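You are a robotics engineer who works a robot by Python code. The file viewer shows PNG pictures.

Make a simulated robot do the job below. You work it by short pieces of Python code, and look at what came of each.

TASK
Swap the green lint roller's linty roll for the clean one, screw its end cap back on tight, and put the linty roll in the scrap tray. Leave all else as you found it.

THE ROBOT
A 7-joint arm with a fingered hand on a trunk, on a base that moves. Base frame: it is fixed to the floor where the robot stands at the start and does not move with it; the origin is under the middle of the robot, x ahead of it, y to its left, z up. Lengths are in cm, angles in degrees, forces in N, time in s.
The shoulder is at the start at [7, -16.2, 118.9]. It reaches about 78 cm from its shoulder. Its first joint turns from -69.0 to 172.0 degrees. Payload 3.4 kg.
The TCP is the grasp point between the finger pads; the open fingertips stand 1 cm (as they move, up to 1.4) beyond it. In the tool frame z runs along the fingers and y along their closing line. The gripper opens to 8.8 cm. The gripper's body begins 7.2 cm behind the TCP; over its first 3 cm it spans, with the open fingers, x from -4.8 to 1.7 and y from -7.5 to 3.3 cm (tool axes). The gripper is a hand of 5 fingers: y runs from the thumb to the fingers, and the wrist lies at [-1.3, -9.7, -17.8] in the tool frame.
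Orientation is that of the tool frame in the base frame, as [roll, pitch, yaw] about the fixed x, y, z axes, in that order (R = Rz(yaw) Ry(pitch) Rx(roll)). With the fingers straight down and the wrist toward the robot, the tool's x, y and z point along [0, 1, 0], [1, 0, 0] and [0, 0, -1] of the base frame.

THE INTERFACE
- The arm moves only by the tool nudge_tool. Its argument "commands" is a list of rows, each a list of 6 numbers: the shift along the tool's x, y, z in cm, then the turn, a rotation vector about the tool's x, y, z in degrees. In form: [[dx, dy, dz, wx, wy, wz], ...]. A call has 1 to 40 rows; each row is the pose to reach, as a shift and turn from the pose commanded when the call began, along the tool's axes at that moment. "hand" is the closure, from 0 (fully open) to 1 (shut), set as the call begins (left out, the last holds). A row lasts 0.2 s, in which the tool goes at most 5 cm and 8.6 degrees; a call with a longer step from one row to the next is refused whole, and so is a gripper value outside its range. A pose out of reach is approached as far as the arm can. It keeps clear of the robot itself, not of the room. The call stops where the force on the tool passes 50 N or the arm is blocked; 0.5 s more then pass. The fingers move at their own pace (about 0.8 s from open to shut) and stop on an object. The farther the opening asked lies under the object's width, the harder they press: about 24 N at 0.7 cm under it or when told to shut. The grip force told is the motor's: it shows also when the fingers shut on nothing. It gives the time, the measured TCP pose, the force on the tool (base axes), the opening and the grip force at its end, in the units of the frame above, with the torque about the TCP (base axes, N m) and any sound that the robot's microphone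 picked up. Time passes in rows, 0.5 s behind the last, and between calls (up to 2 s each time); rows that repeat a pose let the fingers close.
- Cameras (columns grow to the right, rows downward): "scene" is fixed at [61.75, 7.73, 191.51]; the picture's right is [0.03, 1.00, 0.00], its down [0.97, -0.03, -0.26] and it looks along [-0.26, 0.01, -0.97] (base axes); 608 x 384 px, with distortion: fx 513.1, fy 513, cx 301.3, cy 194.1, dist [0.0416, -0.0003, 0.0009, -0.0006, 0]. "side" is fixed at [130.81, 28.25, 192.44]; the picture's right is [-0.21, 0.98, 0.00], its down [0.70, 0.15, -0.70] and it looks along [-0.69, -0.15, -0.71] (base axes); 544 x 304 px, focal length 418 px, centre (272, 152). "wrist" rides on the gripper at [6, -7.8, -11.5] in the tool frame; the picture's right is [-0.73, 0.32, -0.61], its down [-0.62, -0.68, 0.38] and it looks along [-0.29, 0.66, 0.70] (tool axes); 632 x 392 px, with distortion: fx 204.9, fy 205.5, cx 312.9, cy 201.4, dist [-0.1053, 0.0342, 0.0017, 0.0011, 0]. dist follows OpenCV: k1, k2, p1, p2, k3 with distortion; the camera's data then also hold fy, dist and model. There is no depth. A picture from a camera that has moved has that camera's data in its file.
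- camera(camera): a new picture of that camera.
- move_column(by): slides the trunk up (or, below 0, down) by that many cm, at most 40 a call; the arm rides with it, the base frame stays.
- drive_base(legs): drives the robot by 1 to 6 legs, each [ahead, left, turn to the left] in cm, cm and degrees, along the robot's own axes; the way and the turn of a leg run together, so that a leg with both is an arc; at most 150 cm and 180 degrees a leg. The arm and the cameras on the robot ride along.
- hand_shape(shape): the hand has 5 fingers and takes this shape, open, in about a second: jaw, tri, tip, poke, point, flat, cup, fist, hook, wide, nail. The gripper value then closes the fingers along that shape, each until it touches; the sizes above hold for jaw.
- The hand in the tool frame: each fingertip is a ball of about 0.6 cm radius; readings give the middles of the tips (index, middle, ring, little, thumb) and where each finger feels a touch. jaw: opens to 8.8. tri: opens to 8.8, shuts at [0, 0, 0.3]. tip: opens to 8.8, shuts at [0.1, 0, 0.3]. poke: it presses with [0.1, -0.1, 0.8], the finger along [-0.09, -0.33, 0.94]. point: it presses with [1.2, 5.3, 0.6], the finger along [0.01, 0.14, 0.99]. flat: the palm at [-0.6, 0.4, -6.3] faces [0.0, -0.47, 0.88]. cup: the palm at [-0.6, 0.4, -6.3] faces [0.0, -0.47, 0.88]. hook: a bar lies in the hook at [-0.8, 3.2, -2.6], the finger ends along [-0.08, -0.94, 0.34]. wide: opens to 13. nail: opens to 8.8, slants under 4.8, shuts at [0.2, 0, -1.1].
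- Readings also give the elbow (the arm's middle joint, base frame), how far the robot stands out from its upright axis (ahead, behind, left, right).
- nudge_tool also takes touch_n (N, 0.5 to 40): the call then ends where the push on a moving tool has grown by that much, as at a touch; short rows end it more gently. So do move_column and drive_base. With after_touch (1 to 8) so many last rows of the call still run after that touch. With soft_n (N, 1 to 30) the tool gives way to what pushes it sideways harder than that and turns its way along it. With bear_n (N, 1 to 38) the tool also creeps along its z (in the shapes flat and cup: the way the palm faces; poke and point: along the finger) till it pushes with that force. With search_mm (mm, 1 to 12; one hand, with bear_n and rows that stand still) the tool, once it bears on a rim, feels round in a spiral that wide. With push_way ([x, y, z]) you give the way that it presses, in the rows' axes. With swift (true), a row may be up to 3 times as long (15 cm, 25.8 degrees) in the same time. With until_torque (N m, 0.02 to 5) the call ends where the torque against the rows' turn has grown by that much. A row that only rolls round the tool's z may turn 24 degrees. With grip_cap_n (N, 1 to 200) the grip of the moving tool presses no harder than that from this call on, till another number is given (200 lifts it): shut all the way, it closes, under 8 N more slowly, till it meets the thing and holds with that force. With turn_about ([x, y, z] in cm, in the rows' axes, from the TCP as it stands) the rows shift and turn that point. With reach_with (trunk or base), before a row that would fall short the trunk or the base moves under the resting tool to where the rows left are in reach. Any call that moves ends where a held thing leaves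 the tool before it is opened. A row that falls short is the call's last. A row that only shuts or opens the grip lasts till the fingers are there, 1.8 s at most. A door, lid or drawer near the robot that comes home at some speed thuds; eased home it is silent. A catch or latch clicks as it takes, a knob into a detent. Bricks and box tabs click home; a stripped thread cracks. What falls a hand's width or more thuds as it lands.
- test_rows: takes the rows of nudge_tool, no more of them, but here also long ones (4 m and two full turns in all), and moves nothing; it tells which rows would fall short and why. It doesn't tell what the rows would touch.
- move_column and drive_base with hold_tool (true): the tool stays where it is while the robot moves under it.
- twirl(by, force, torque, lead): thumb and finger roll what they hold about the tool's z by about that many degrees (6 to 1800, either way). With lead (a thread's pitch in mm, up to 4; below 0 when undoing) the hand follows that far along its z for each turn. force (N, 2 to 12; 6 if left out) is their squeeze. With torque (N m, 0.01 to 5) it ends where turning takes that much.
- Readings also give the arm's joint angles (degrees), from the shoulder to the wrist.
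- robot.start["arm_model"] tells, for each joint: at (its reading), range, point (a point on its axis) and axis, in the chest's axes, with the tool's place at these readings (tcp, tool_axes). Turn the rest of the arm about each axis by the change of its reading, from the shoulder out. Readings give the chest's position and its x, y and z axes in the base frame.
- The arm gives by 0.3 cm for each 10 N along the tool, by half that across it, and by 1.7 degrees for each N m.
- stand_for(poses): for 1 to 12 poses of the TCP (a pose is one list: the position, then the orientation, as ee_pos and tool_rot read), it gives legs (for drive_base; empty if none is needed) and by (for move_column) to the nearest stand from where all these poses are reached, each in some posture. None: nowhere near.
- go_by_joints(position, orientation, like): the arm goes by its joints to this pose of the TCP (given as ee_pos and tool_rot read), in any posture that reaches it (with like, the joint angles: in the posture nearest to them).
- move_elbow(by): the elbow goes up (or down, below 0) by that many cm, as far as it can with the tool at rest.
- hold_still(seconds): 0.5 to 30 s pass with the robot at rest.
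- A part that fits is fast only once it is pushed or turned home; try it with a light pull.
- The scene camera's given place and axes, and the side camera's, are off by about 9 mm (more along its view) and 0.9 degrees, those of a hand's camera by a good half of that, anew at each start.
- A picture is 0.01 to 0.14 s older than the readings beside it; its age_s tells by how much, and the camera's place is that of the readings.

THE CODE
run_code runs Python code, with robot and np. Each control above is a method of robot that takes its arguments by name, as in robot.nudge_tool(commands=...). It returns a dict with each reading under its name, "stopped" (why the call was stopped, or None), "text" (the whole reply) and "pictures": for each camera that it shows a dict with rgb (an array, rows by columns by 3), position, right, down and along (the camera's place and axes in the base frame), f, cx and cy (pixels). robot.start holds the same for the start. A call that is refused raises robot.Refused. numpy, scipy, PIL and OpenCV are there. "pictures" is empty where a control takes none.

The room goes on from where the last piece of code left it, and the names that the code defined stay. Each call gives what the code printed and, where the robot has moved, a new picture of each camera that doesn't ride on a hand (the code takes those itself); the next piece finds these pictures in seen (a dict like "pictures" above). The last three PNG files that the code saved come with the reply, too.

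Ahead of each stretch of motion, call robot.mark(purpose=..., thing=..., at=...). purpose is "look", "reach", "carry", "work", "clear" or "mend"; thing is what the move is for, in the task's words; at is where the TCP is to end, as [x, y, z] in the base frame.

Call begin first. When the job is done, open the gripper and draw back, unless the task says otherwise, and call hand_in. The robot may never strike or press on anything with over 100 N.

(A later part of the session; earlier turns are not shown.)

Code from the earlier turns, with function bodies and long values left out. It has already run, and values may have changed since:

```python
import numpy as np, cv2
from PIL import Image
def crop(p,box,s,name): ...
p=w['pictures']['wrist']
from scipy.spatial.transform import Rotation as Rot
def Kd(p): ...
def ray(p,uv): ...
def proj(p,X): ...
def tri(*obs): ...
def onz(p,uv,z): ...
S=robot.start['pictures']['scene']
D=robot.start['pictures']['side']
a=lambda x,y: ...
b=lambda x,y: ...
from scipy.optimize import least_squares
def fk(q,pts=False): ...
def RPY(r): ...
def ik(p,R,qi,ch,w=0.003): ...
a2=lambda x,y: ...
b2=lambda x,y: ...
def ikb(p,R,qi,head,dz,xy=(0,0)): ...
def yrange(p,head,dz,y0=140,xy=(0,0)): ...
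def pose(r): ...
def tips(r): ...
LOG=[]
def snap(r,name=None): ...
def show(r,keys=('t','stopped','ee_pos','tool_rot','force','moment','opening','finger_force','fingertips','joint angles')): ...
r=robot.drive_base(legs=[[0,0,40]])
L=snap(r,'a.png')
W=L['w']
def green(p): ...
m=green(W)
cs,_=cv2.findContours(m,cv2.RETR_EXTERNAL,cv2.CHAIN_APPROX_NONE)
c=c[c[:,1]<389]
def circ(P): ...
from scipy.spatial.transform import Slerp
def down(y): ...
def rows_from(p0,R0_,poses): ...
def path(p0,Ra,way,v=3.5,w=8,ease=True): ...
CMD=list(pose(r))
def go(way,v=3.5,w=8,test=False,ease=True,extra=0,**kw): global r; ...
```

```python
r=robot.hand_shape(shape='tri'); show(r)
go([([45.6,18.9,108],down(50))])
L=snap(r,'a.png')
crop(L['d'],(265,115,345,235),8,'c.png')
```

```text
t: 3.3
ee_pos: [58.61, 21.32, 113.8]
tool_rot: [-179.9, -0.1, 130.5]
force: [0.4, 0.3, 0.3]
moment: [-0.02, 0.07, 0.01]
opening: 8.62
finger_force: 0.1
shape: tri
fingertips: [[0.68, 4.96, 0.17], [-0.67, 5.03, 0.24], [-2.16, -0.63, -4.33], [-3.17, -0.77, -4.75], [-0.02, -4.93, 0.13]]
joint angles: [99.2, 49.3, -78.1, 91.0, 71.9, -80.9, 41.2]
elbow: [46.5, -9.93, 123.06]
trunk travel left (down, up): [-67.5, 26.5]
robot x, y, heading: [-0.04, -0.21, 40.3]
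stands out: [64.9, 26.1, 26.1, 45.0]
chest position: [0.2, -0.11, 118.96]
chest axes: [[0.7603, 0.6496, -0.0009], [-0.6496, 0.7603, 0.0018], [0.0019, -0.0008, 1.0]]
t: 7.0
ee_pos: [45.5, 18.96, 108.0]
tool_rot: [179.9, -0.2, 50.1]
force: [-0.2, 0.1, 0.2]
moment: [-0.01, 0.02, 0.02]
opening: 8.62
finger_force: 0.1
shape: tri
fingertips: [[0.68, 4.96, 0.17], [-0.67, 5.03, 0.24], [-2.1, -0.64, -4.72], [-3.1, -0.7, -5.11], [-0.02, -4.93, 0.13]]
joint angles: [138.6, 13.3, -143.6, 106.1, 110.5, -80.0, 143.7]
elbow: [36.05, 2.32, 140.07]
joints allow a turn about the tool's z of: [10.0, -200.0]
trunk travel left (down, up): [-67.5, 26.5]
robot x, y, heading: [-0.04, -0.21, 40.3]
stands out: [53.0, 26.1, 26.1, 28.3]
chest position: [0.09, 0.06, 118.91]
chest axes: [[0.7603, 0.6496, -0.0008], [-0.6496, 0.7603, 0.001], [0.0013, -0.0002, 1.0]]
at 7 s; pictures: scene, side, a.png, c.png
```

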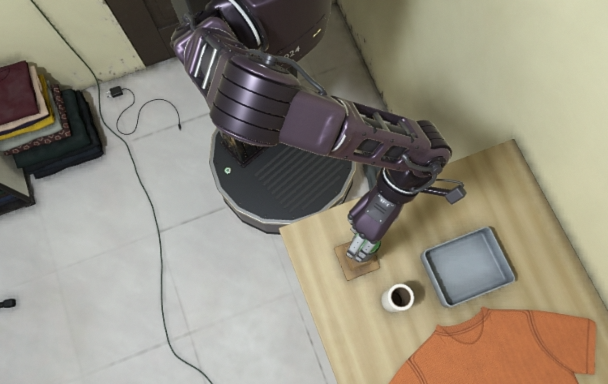

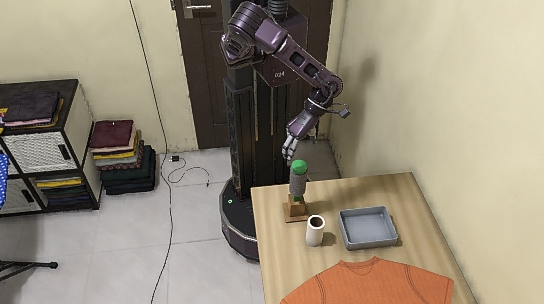

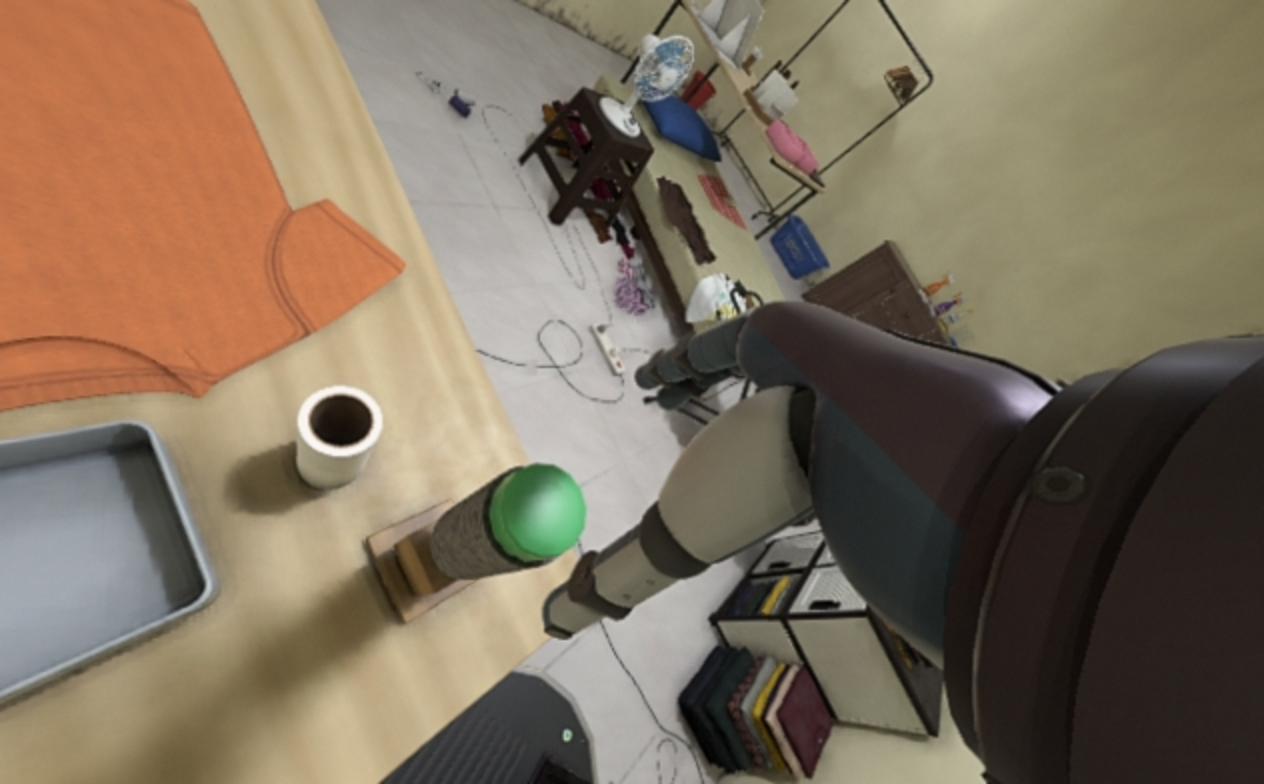

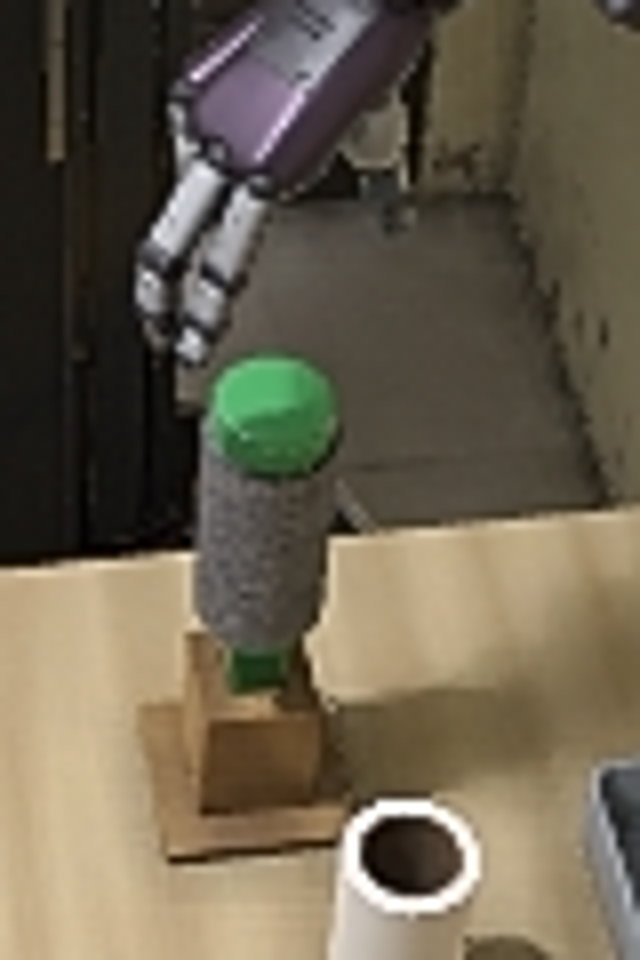

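```python
W1=LOG[1]['w'];W2=LOG[2]['w']
crop(W2,(135,180,335,330),6,'a.png')
crop(W1,(30,80,310,340),4,'b.png')
crop(S,(380,280,608,384),5,'c.png')
```

```text
at 7 s; pictures: a.png, b.png, c.png
```

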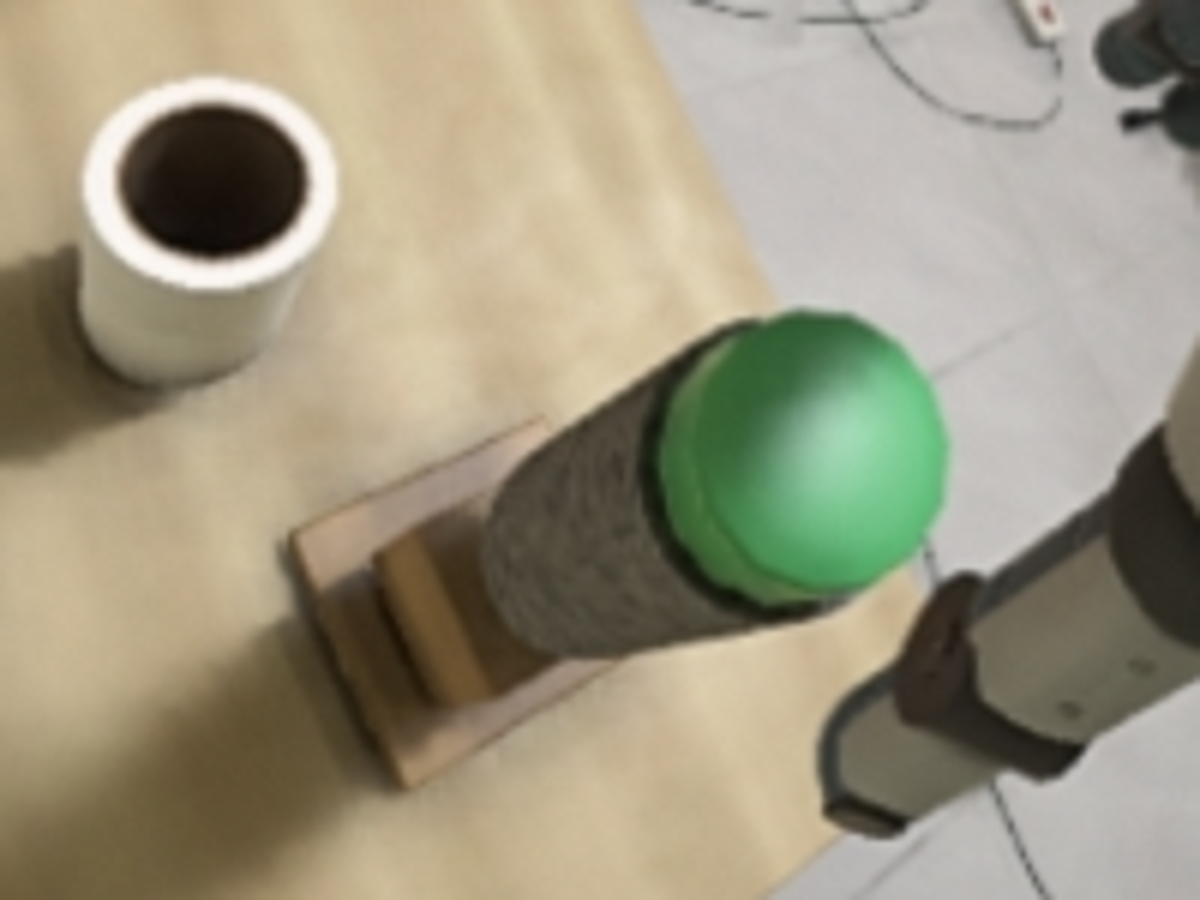

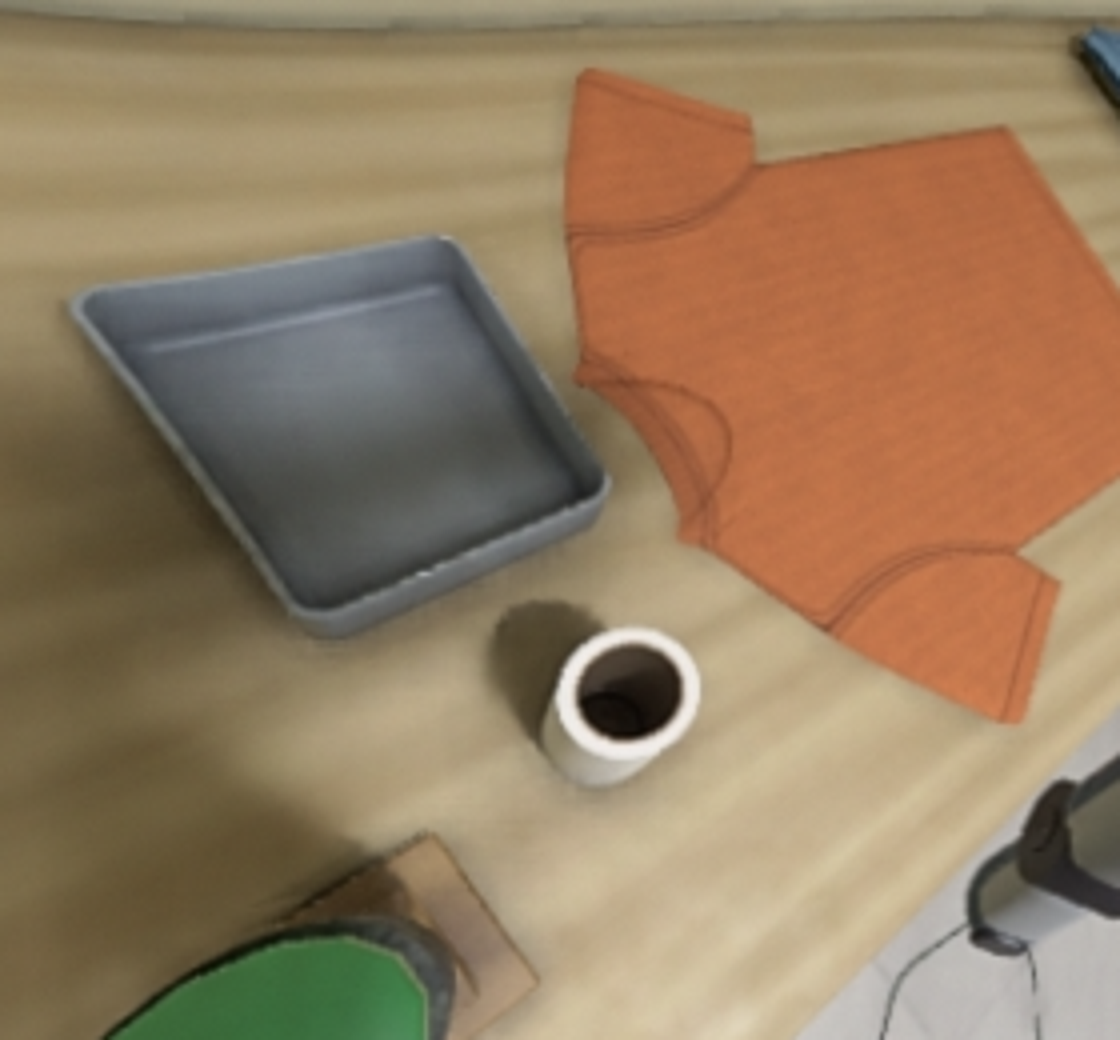

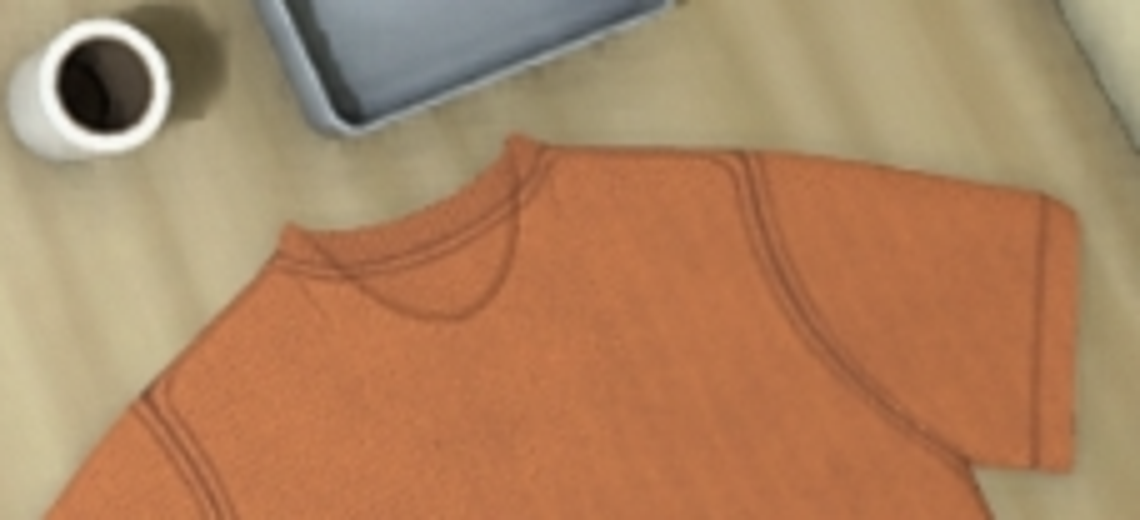

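```python
crop(W2,(0,70,230,370),4,'a.png')
crop(D,(270,240,470,304),6,'b.png')
crop(LOG[2]['s'],(335,170,475,290),8,'c.png')
r2=LOG[2]['r']
print((proj(S,tips(r2))+.5-[335,170])*8)
print((proj(D,tips(r2))+.5-[265,115])*8)
```

```text
[[137.57521206 673.70185437]
 [ 82.47866069 636.13371319]
 [218.29413612 327.18836129]
 [181.39594847 289.52734871]
 [394.38993351 284.23836389]]
[[215.22662086 337.13341009]
 [189.26722975 317.8572905 ]
 [291.14086151 126.51018386]
 [274.54887649 102.69876071]
 [410.81949238 206.58138832]]
at 7 s; pictures: a.png, b.png, c.png
```

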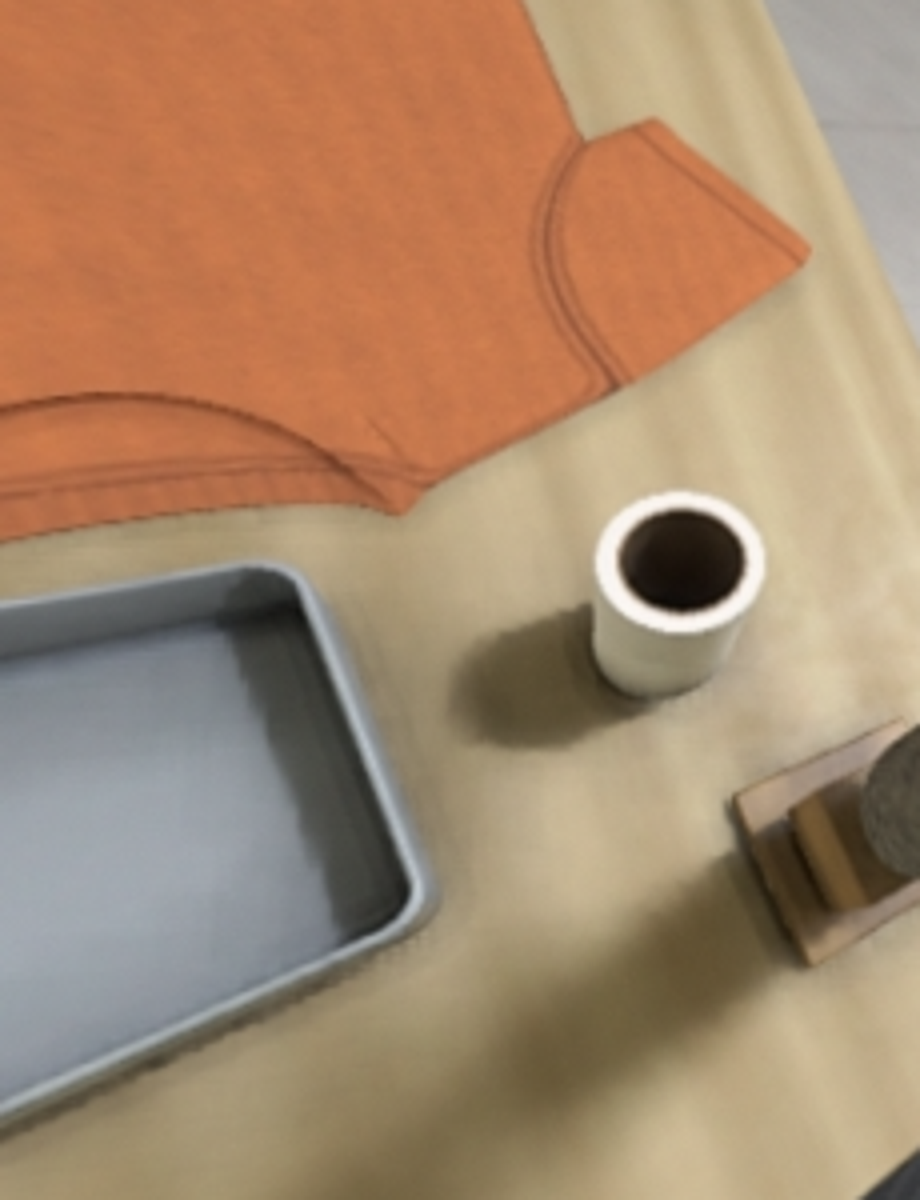

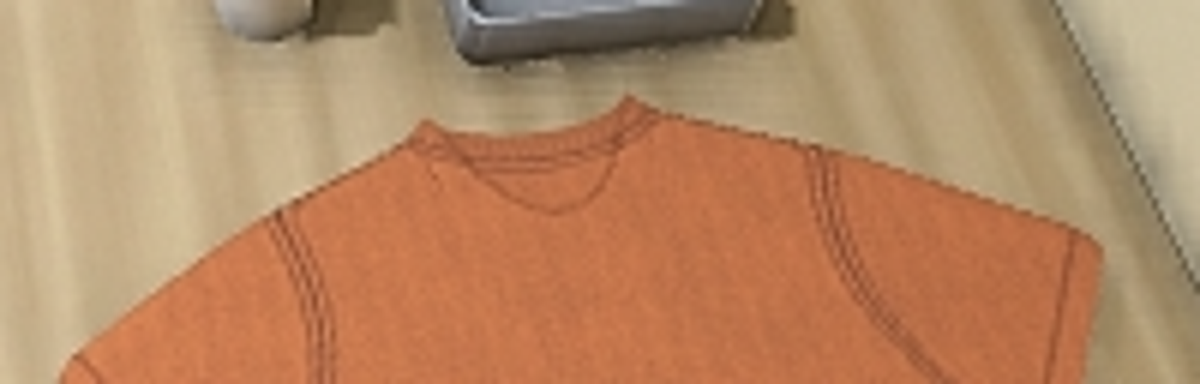

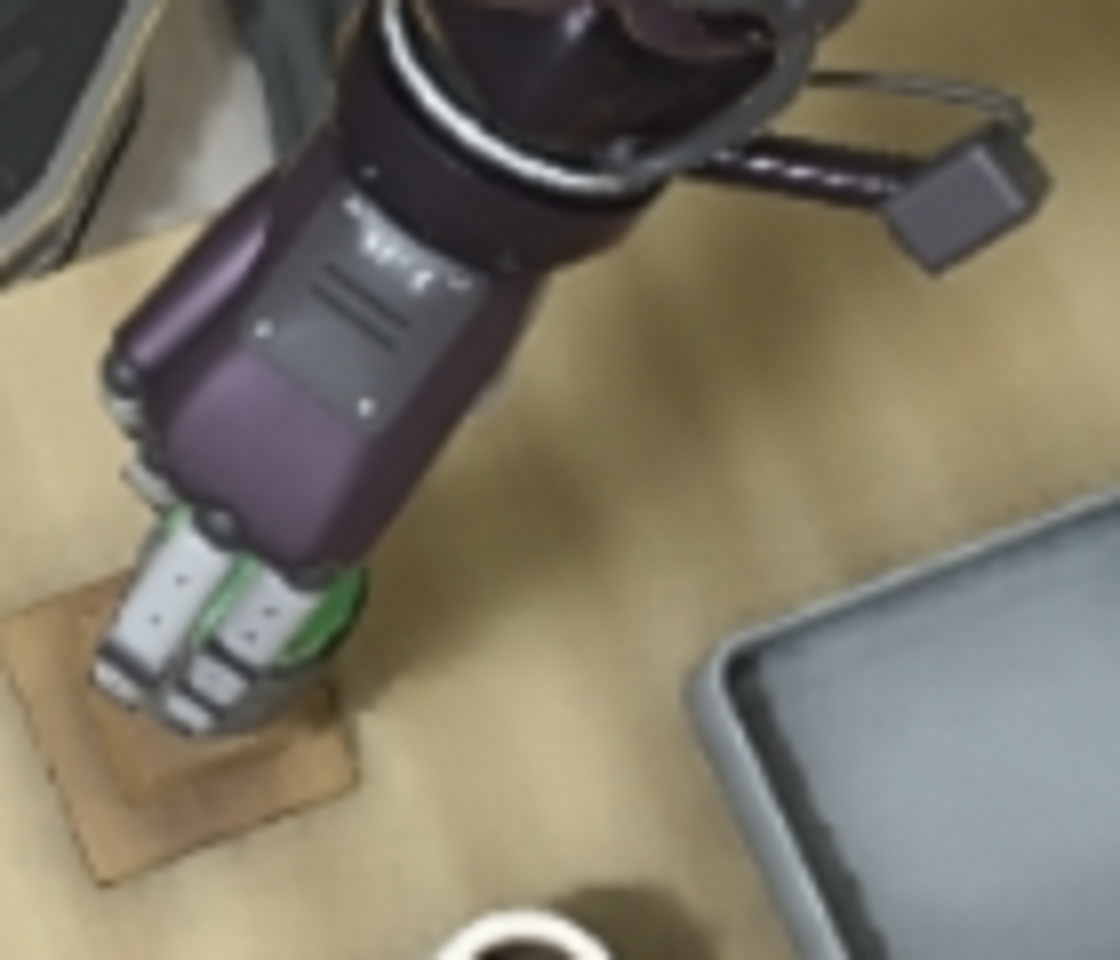

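```python
def cr(x0,y0,s): return lambda x,y:(x0+x/s-.5,y0+y/s-.5)
s5=cr(380,280,5);d6=cr(270,240,6);w14=cr(30,80,4);w15=cr(0,220,5);w26=cr(135,180,6);w24=cr(0,70,4);wf=cr(260,160,6);d8=cr(265,115,8)
OBS={'clean':[('S',a(648,737)),('D',b(462,648)),(1,w14(629,692)),(2,w26(213,180))],
'cap':[('S',a(383,275)),('D',b(308,135)),(2,w26(818,452))],
'FL':[('S',a(222,605)),('D',b(190,648)),(1,w15(824,527)),(2,w26(541,415))],
'FR':[('S',a(480,503)),(1,w15(690,340)),(2,w26(293,537))],
'cl':[('S',s5(290,222)),('D',d6(427,118)),(1,w14(680,541)),(2,w24(402,516))],
'cr':[('S',s5(518,133)),('D',d6(630,94)),(1,w14(576,383))],
'ls':[('S',s5(146,395)),('D',d6(278,210)),(1,w14(829,631)),(2,w24(619,390))],
'la':[(1,w14(1017,551)),(2,w24(584,141))],
'lc':[(1,w14(1060,583)),(2,w24(655,117))],
'lo':[(1,w14(1003,722)),(2,w24(803,266)),('D',d6(75,354))],
'ro':[('S',s5(1043,193)),('D',d6(1073,231)),(1,w14(578,75))],
'ra':[('S',s5(968,466)),(1,w14(755,166))],
't1':[('S',a2(172,290)),('D',b2(148,210)),(1,w14(303,612)),(2,w24(412,915))],
't2':[('S',a2(345,678)),('D',b2(238,535)),(1,w14(607,484)),(2,w24(290,572))],
't3':[('S',a2(805,492)),('D',b2(725,480)),(1,w14(450,238))],
't4':[('S',a2(620,117)),('D',b2(592,160)),(1,w14(75,300))],
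'tc':[('S',(279.5,229)),('D',(250.5,187))]}
t0=tips(robot.start);t1=tips(LOG[1]['r']);t2=tips(LOG[2]['r'])
KN=[(1,t1[0],wf(390,180),1),(1,t1[1],wf(456,243),1),(1,t1[2],wf(535,288),1),(1,t1[4],wf(130,875),2.5),
('S',t0[4],cr(40,220,6)(460,372),1.5),('D',t0[4],cr(100,20,6)(312,672),1.5),('D',t2[0],d8(193,348),1.5),('D',t2[1],d8(160,335),1.5),('D',t2[4],d8(400,215),1.5)]
def corr(p,x):
    M=np.array([p['right'],p['down'],p['along']]).T; u,_,vt=np.linalg.svd(M);M=u@vt
    M2=M@Rot.from_rotvec(x[3:6],degrees=True).as_matrix()
    q=dict(p);q['position']=np.array(p['position'])+M@x[:3];q['right'],q['down'],q['along']=M2.T;return q
def cam(k,x): return corr(S,x[0:6]) if k=='S' else corr(D,x[6:12]) if k=='D' else corr(LOG[k]['w'],x[12:18])
capc=c[::6].astype(float)
def onz_(p,uv,z):
    o,v=ray(p,uv); return o+v*(z-o[2])/v[2]
def BA():
    names=list(OBS)
    X0=np.concatenate([np.zeros(18)]+[tri(*[(cam(k,np.zeros(18)),uv) for k,uv in OBS[n]])[0] for n in names])
    def f(x):
        cs={k:cam(k,x) for k in ['S','D']+list(range(len(LOG)))};res=[x[:18]/np.array([.7,.7,1.2,.6,.6,.6]*2+[.35,.35,.5,.35,.35,.35])]
        for i,n in enumerate(names):
            for k,uv in OBS[n]: res.append((proj(cs[k],x[18+3*i:21+3*i])[0]-uv)/(1. if n[0]=='t' else .5))
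        for k,X,uv,sg in KN: res.append((proj(cs[k],X)[0]-uv)/sg)
        C=x[21:24];d=np.array([np.linalg.norm(onz_(cs[1],u,C[2])[:2]-C[:2]) for u in capc]);res.append((d-d.mean())/.15)
        return np.concatenate(res)
    s=least_squares(f,X0,loss='soft_l1'); print('rms',np.sqrt((s.fun**2).mean()),s.x[:18].round(2).reshape(3,6))
    sd=np.sqrt(np.diag(np.linalg.inv(s.jac.T@s.jac)))
    PTS={n:s.x[18+3*i:21+3*i] for i,n in enumerate(names)}
    for i,n in enumerate(names): print(n,PTS[n].round(2),sd[18+3*i:21+3*i].round(2))
    return s.x[:18],PTS
XC,PTS=BA()
print(circ(np.array([onz_(cam(1,XC),u,PTS['cap'][2]) for u in capc])))
```

```text
rms 0.5733143095526203 [[-0.07  0.03 -1.8   0.59 -0.93 -0.12]
 [ 0.17  0.01  0.96  0.23  0.24 -0.36]
 [ 0.14  0.19  0.03 -0.11 -0.35 -0.78]]
clean [54.76 26.2  87.82] [0.08 0.06 0.28]
cap [ 45.37  18.62 101.29] [0.06 0.08 0.17]
FL [50.35 16.3  78.75] [0.08 0.1  0.36]
FR [47.6  23.6  78.74] [0.06 0.08 0.55]
cl [60.04 35.3  78.21] [0.1  0.09 0.36]
cr [56.44 45.38 78.21] [0.11 0.18 0.45]
ls [66.91 28.52 78.35] [0.12 0.1  0.34]
la [81.42 31.04 78.38] [0.65 0.17 0.83]
lc [83.56 28.08 79.22] [0.72 0.16 0.85]
lo [76.34 20.31 78.34] [0.18 0.14 0.32]
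ro [59.22 67.2  78.33] [0.18 0.33 0.6 ]
ra [70.1  62.55 77.56] [0.21 0.35 0.58]
t1 [44.81 32.95 82.55] [0.1  0.11 0.6 ]
t2 [56.37 37.01 82.05] [0.14 0.13 0.47]
t3 [51.26 51.34 82.29] [0.17 0.28 0.54]
t4 [39.7  47.06 82.37] [0.19 0.32 0.63]
tc [38.47  1.43 78.57] [0.39 0.25 0.92]
(array([45.39, 18.64]), np.float64(2.25), np.float64(0.022))
at 7 s; pictures: none, as the robot has not moved
```

```python
def overlay(pc,box,s,circles,name,pts=()):
    im=np.array(Image.fromarray(pc['rgb']).crop(box).resize(((box[2]-box[0])*s,(box[3]-box[1])*s),Image.BICUBIC))
    th=np.linspace(0,2*np.pi,60)
    for (C,rad,col) in circles:
        P=np.array(C)+rad*np.c_[np.cos(th),np.sin(th),0*th]
        for u in (proj(pc,P)+.5-box[:2])*s: cv2.circle(im,(int(u[0]),int(u[1])),1,col,-1)
    for X in pts:
        u=((proj(pc,X)+.5-box[:2])*s)[0]; cv2.drawMarker(im,(int(u[0]),int(u[1])),(255,0,255),cv2.MARKER_CROSS,12)
    Image.fromarray(im).save(name)
cx,cy=45.38,18.63
cir=[([cx,cy,101.3],2.25,(255,0,0)),([cx,cy,99.8],2.25,(255,255,0)),([cx,cy,99.7],2.55,(0,255,255)),([cx,cy,89.7],2.55,(0,255,255)),([54.76,26.2,87.9],2.55,(255,0,0)),([54.76,26.2,87.9],1.9,(255,0,0)),([54.76,26.2,78.1],2.55,(255,0,0))]
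overlay(cam(2,XC),(135,180,315,310),7,cir,'a.png')
overlay(cam('D',XC),(265,150,345,255),9,cir,'b.png')
```

```text
at 7 s; pictures: a.png, b.png
```

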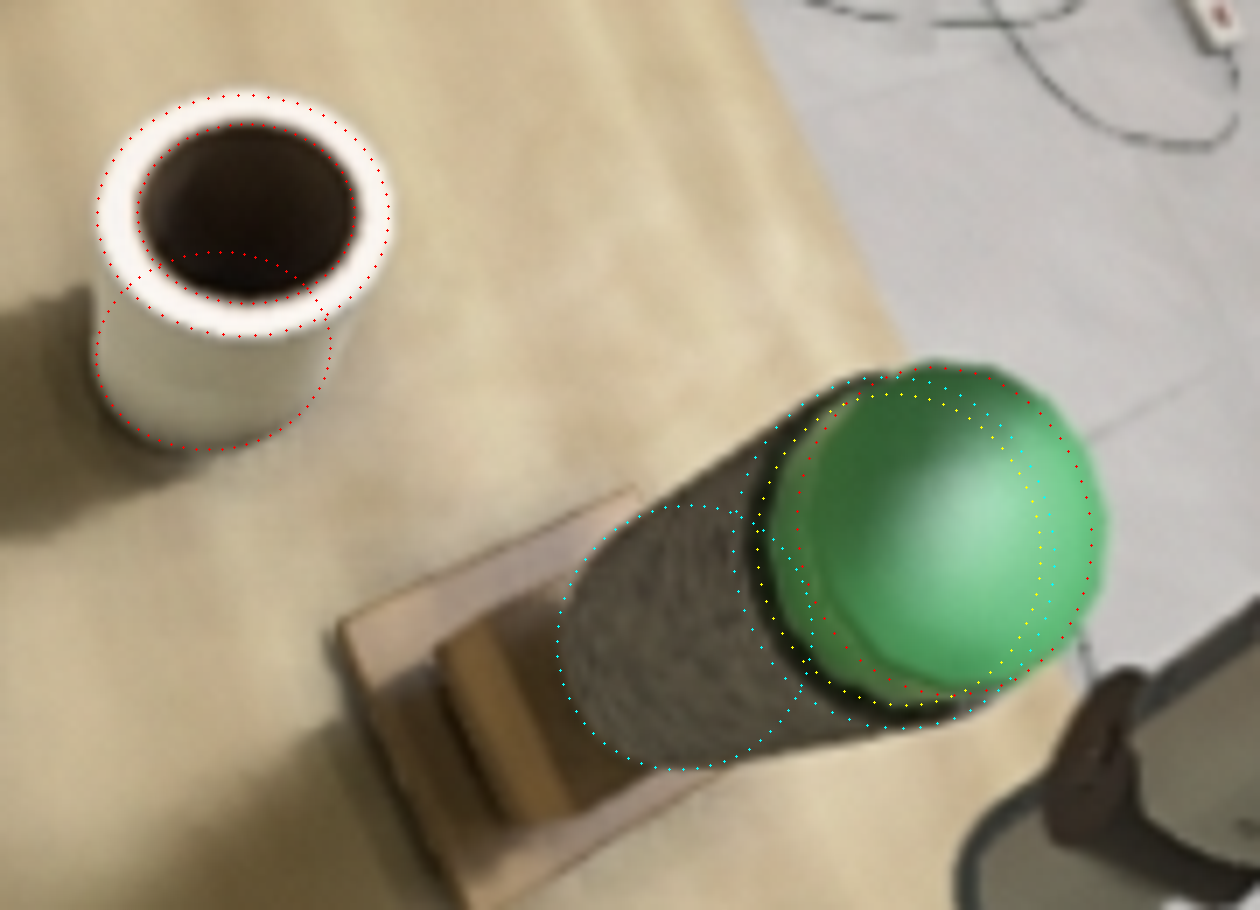

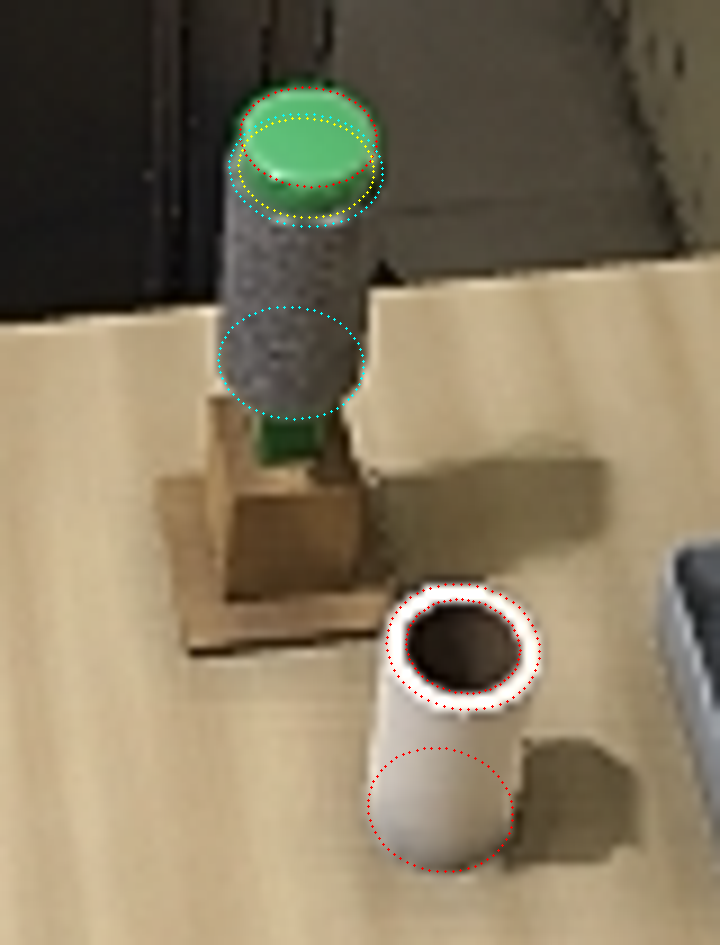

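```python
AXC=np.array([45.38,18.6])
go([([*AXC,101.7],down(50))],v=2,hand=0.26)
L=snap(r)
def wv(name='a.png',cir=[],box=(220,150,400,330),s=6):
    overlay(cam(len(LOG)-1,XC),box,s,cir,name,pts=tips(LOG[-1]['r']))
wv(cir=cir[:3])
```

```text
t: 8.4
ee_pos: [45.24, 18.69, 101.89]
tool_rot: [179.9, -0.1, 50.1]
force: [0.1, 0.1, -0.5]
moment: [-0.01, 0.02, -0.02]
opening: 6.82
finger_force: 0.0
shape: tri
fingertips: [[0.68, 3.77, 0.46], [-0.63, 3.75, 0.36], [-2.1, -0.64, -4.72], [-3.04, -0.74, -5.15], [0.02, -3.88, 0.26]]
joint angles: [131.4, 11.8, -145.8, 108.9, 104.7, -74.6, 152.0]
elbow: [37.45, 4.41, 137.4]
joints allow a turn about the tool's z of: [20.0, -110.0]
trunk travel left (down, up): [-67.5, 26.5]
robot x, y, heading: [-0.04, -0.21, 40.3]
stands out: [52.6, 26.1, 26.1, 27.5]
chest position: [0.1, 0.06, 118.91]
chest axes: [[0.7603, 0.6496, -0.0009], [-0.6496, 0.7603, 0.001], [0.0013, -0.0002, 1.0]]
at 8 s; pictures: scene, side, a.png
```

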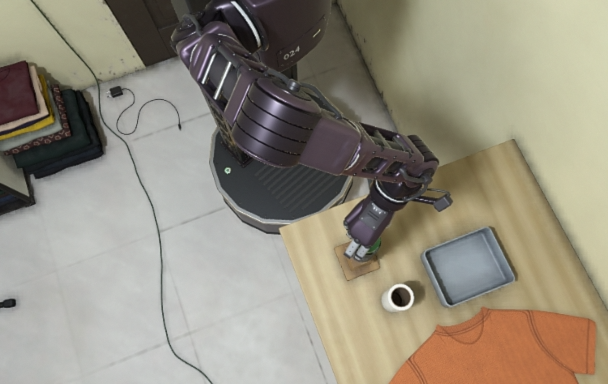

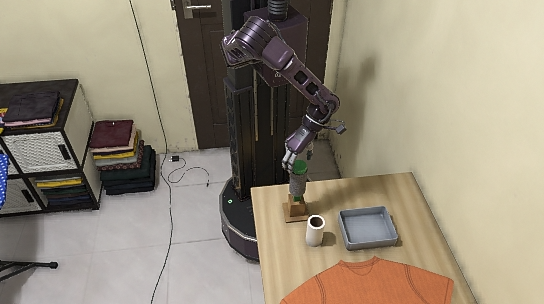

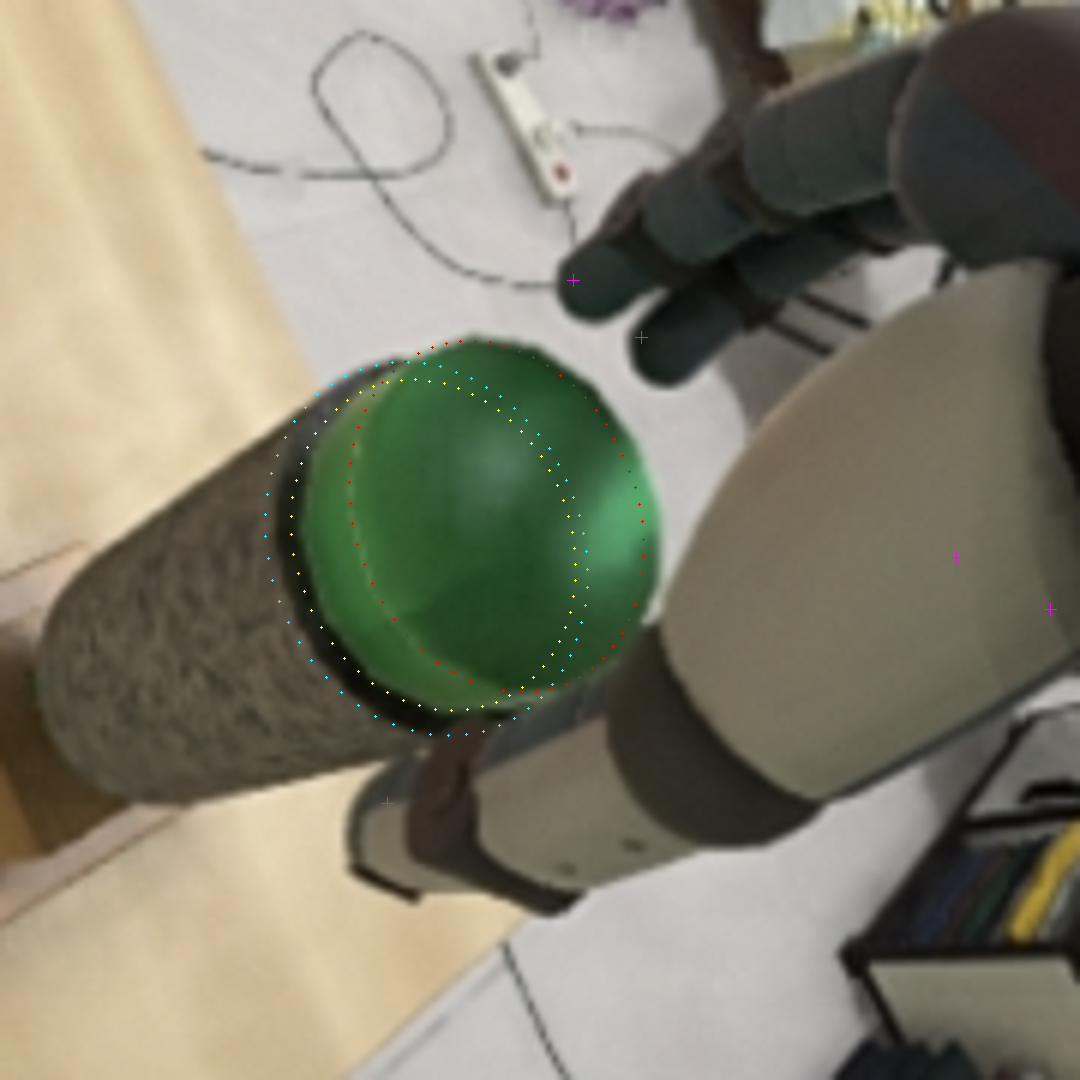

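```python
go([([*AXC,101.15],down(50))],v=1,ease=False)
go([([*AXC,101.15],down(50))],ease=False,hand=1.0,extra=2)
L=snap(r); wv(cir=cir[:3])
go([([*AXC,101.15],down(140)),([*AXC,101.15],down(230))],test=True)
```

```text
t: 8.9
ee_pos: [45.27, 18.57, 101.15]
tool_rot: [179.9, -0.1, 50.1]
force: [0.3, -0.3, 0.3]
moment: [-0.01, -0.03, -0.01]
opening: 6.83
finger_force: 0.0
shape: tri
fingertips: [[0.68, 3.77, 0.46], [-0.63, 3.75, 0.36], [-2.1, -0.64, -4.72], [-2.94, -0.67, -5.11], [0.02, -3.88, 0.26]]
joint angles: [130.6, 11.7, -146.1, 108.9, 104.1, -74.1, 152.6]
elbow: [37.64, 4.76, 136.92]
joints allow a turn about the tool's z of: [20.0, -110.0]
trunk travel left (down, up): [-67.5, 26.5]
robot x, y, heading: [-0.04, -0.21, 40.3]
stands out: [52.6, 26.1, 26.1, 27.5]
chest position: [0.12, 0.07, 118.91]
chest axes: [[0.7603, 0.6496, -0.0011], [-0.6496, 0.7603, 0.0011], [0.0015, -0.0001, 1.0]]
t: 11.4
ee_pos: [45.32, 18.51, 101.13]
tool_rot: [179.8, -0.1, 50.1]
force: [0.6, -2.1, 0.0]
mean force: [0.22, -0.53, -0.02]
moment: [-0.05, -0.1, 0.05]
opening: 3.13
finger_force: 23.9
shape: tri
fingertips: [[0.77, 2.17, 0.31], [-0.68, 1.98, 0.27], [-2.07, -0.64, -5.11], [-2.99, -0.68, -5.58], [0.07, -2.8, 0.26]]
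touch: [[0.79, 1.93, 0.33], [-0.75, 1.68, 0.35], -, -, [-0.03, -2.44, 0.06]]
joint angles: [130.5, 11.6, -146.2, 108.9, 104.0, -74.1, 152.8]
elbow: [37.64, 4.76, 136.92]
joints allow a turn about the tool's z of: [20.0, -110.0]
trunk travel left (down, up): [-67.5, 26.5]
robot x, y, heading: [-0.04, -0.21, 40.3]
stands out: [52.6, 26.1, 26.1, 27.5]
chest position: [0.13, 0.03, 118.91]
chest axes: [[0.7603, 0.6496, -0.0009], [-0.6496, 0.7603, 0.0014], [0.0016, -0.0005, 1.0]]
every row is in reach
fingertips at the last pose, as now bent (base frame): [[43.2, 19.6, 100.9], [44.2, 20.5, 100.9], [47.1, 19.9, 106.3], [47.8, 20.5, 106.8], [47.4, 16.9, 100.9]]
at 11 s; pictures: scene, side, a.png
```

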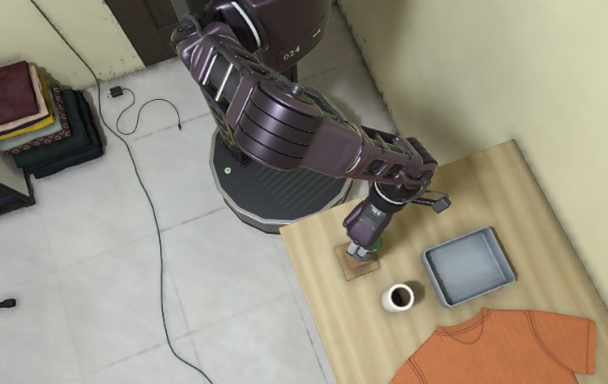

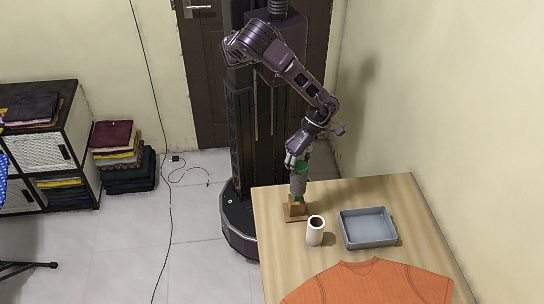

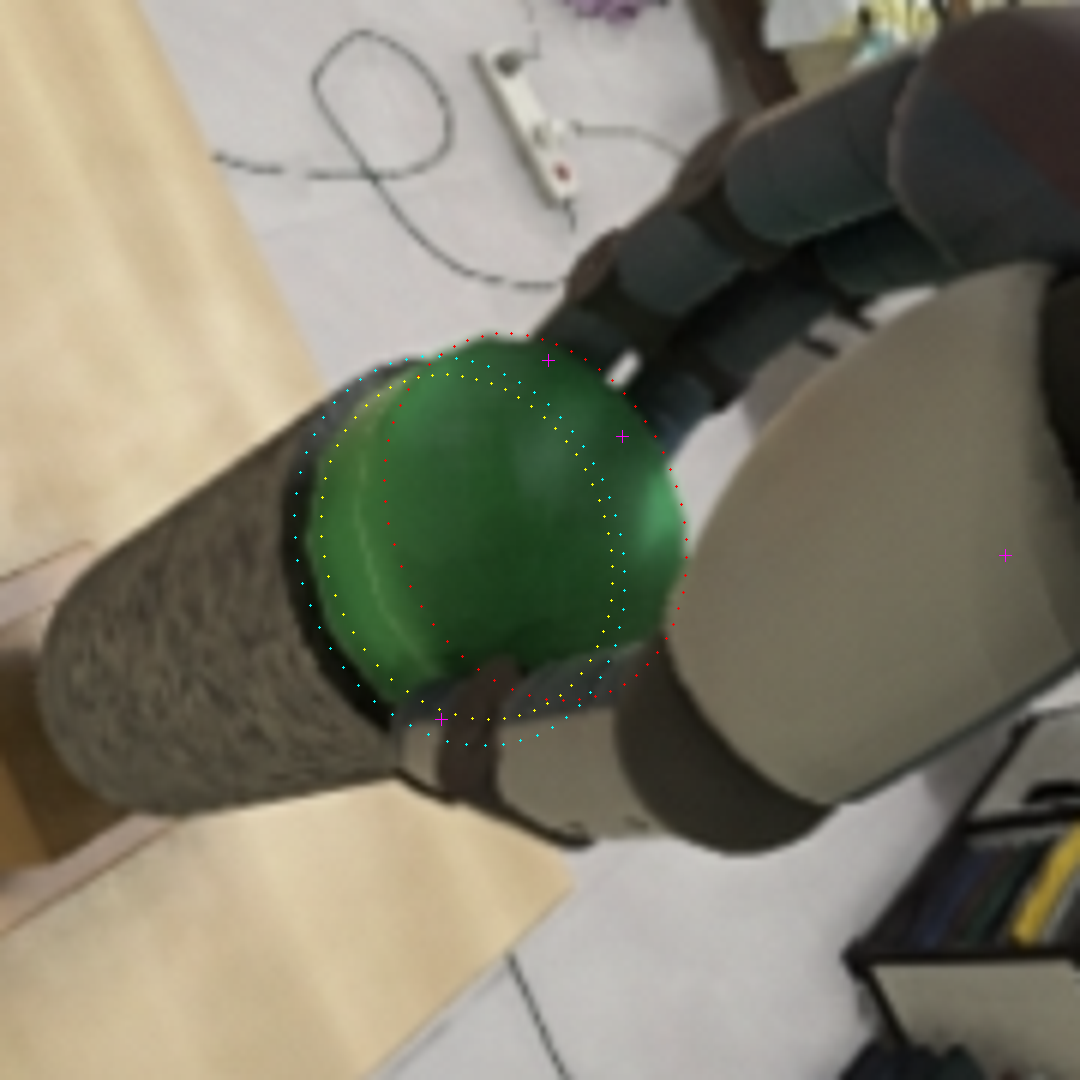

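```python
import re
def touches(r):
    t=r.get('touch'); return t
print(r.get('touch'))
def twist(C,off,y0,y1,dz=0,w=8,C0=None,test=False,**kw):
    """turn about the vertical through C; off = held centre in tool frame"""
    global r
    n=int(np.ceil(abs(y1-y0)/w))+1; sp=np.ones(n); 
    if n>=3: sp[0]=.5;sp[-1]=.5
    s=np.cumsum(sp)/sp.sum()
    Cs=CMD[0]+CMD[1]@off
    ps=[]
    for x in s:
        R=down(y0+(y1-y0)*x); k=min(1,x*abs(y1-y0)/min(30,abs(y1-y0)))
        c_=np.r_[Cs[:2]+(np.array(C[:2])-Cs[:2])*k,Cs[2]+dz*x]; ps.append((c_-R@off,R))
    rows=rows_from(CMD[0],CMD[1],ps)
    if test: print(robot.test_rows(commands=rows)['text']); return
    r=robot.nudge_tool(commands=rows,**kw); show(r)
    CMD[:]=pose(r) if r['stopped'] else ps[-1]
    return r
robot.mark(purpose='work',thing="lint roller's end cap",at=[45.4,18.6,101.3])
off=np.array([.35,-.25,0])
twist([45.38,18.72],off,50,70,w=5)
L=snap(r); wv(cir=cir[:3],box=(130,150,400,350),s=4)
crop(L['d'],(265,135,345,235),8,'b.png')
```

```text
[[0.79, 1.93, 0.33], [-0.75, 1.68, 0.35], None, None, [-0.03, -2.44, 0.06]]
t: 13.0
ee_pos: [45.44, 18.36, 101.28]
tool_rot: [180.0, 0.3, 69.4]
force: [3.3, -2.1, 1.0]
moment: [-0.04, -0.04, -0.29]
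opening: 3.0
finger_force: 23.7
shape: tri
fingertips: [[0.57, 2.23, 0.35], [-0.81, 1.93, 0.36], [-2.08, -0.42, -5.51], [-3.1, -0.55, -5.86], [0.36, -2.74, 0.21]]
touch: [[0.75, 2.06, 0.25], [-0.7, 1.54, 0.41], -, -, [0.3, -2.49, 0.24]]
joint angles: [133.0, 15.5, -146.8, 117.2, 90.6, -68.2, 144.9]
elbow: [38.14, 2.38, 137.8]
joints allow a turn about the tool's z of: [40.0, -90.0]
trunk travel left (down, up): [-67.5, 26.5]
robot x, y, heading: [-0.04, -0.21, 40.3]
stands out: [49.9, 26.1, 26.1, 29.8]
chest position: [0.24, -0.13, 118.82]
chest axes: [[0.7603, 0.6496, -0.0008], [-0.6496, 0.7603, 0.0018], [0.0018, -0.0009, 1.0]]
at 13 s; pictures: scene, side, a.png, b.png
```

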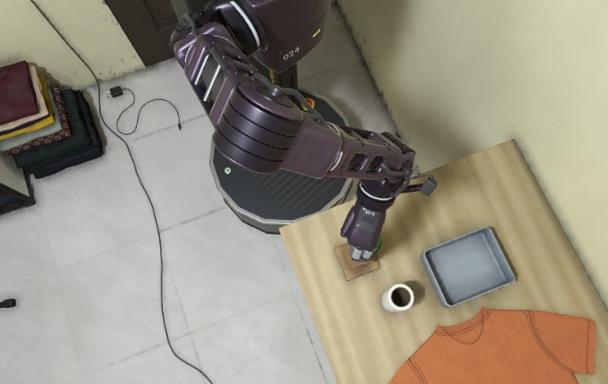

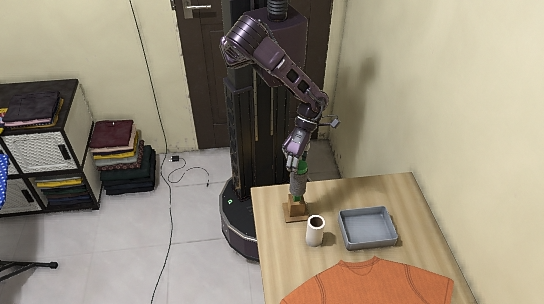

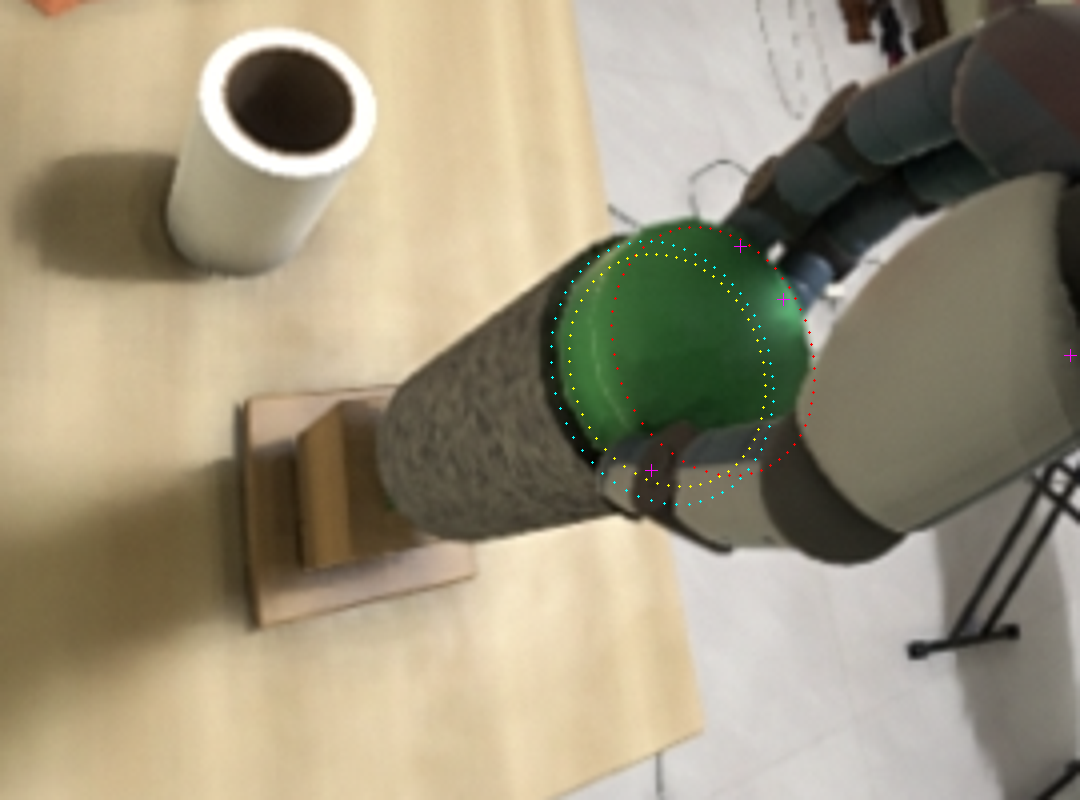

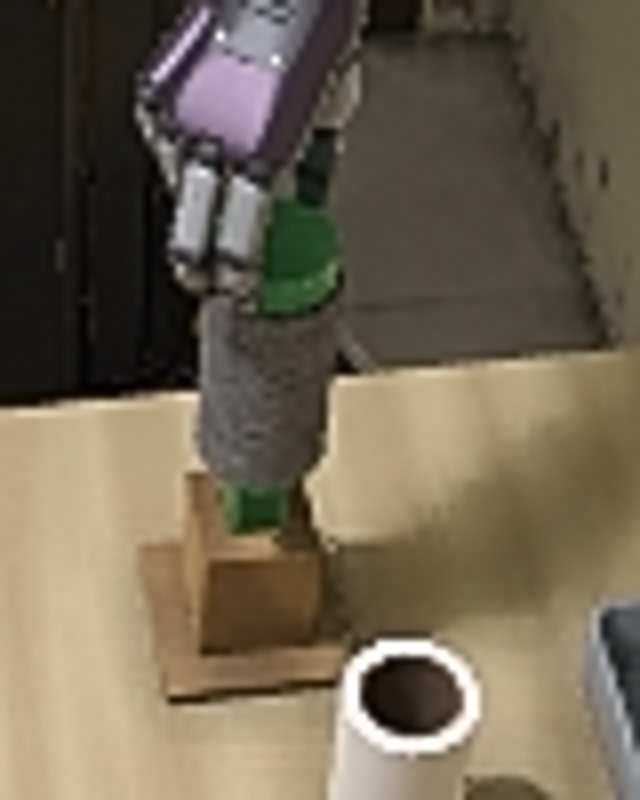

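```python
off=np.array([.45,-.2,0])
twist([45.38,18.7],off,70,120,dz=.03,w=7)
L=snap(r); wv(cir=cir[:3],box=(130,150,400,350),s=4)
crop(L['d'],(265,135,345,235),8,'b.png')
```

```text
t: 15.2
ee_pos: [45.86, 18.39, 101.21]
tool_rot: [179.7, 0.2, 120.0]
force: [0.9, 1.3, 0.4]
moment: [0.04, -0.08, 0.01]
opening: 2.84
finger_force: 23.8
shape: tri
fingertips: [[0.79, 2.15, 0.4], [-0.64, 1.94, 0.27], [-2.17, -0.24, -5.46], [-3.1, -0.55, -5.86], [0.03, -2.89, 0.39]]
touch: [[0.9, 1.78, 0.27], [-0.65, 1.59, 0.24], -, -, [0.16, -2.64, 0.15]]
joint angles: [124.2, 45.0, -132.4, 129.3, 57.5, -65.2, 102.5]
elbow: [44.31, -9.82, 130.63]
joints allow a turn about the tool's z of: [90.0, -50.0]
trunk travel left (down, up): [-67.5, 26.5]
robot x, y, heading: [-0.04, -0.21, 40.3]
stands out: [51.7, 26.1, 26.1, 44.1]
chest position: [0.16, -0.07, 119.03]
chest axes: [[0.7602, 0.6497, -0.0008], [-0.6497, 0.7602, 0.0018], [0.0018, -0.0009, 1.0]]
at 15 s; pictures: scene, side, a.png, b.png
```

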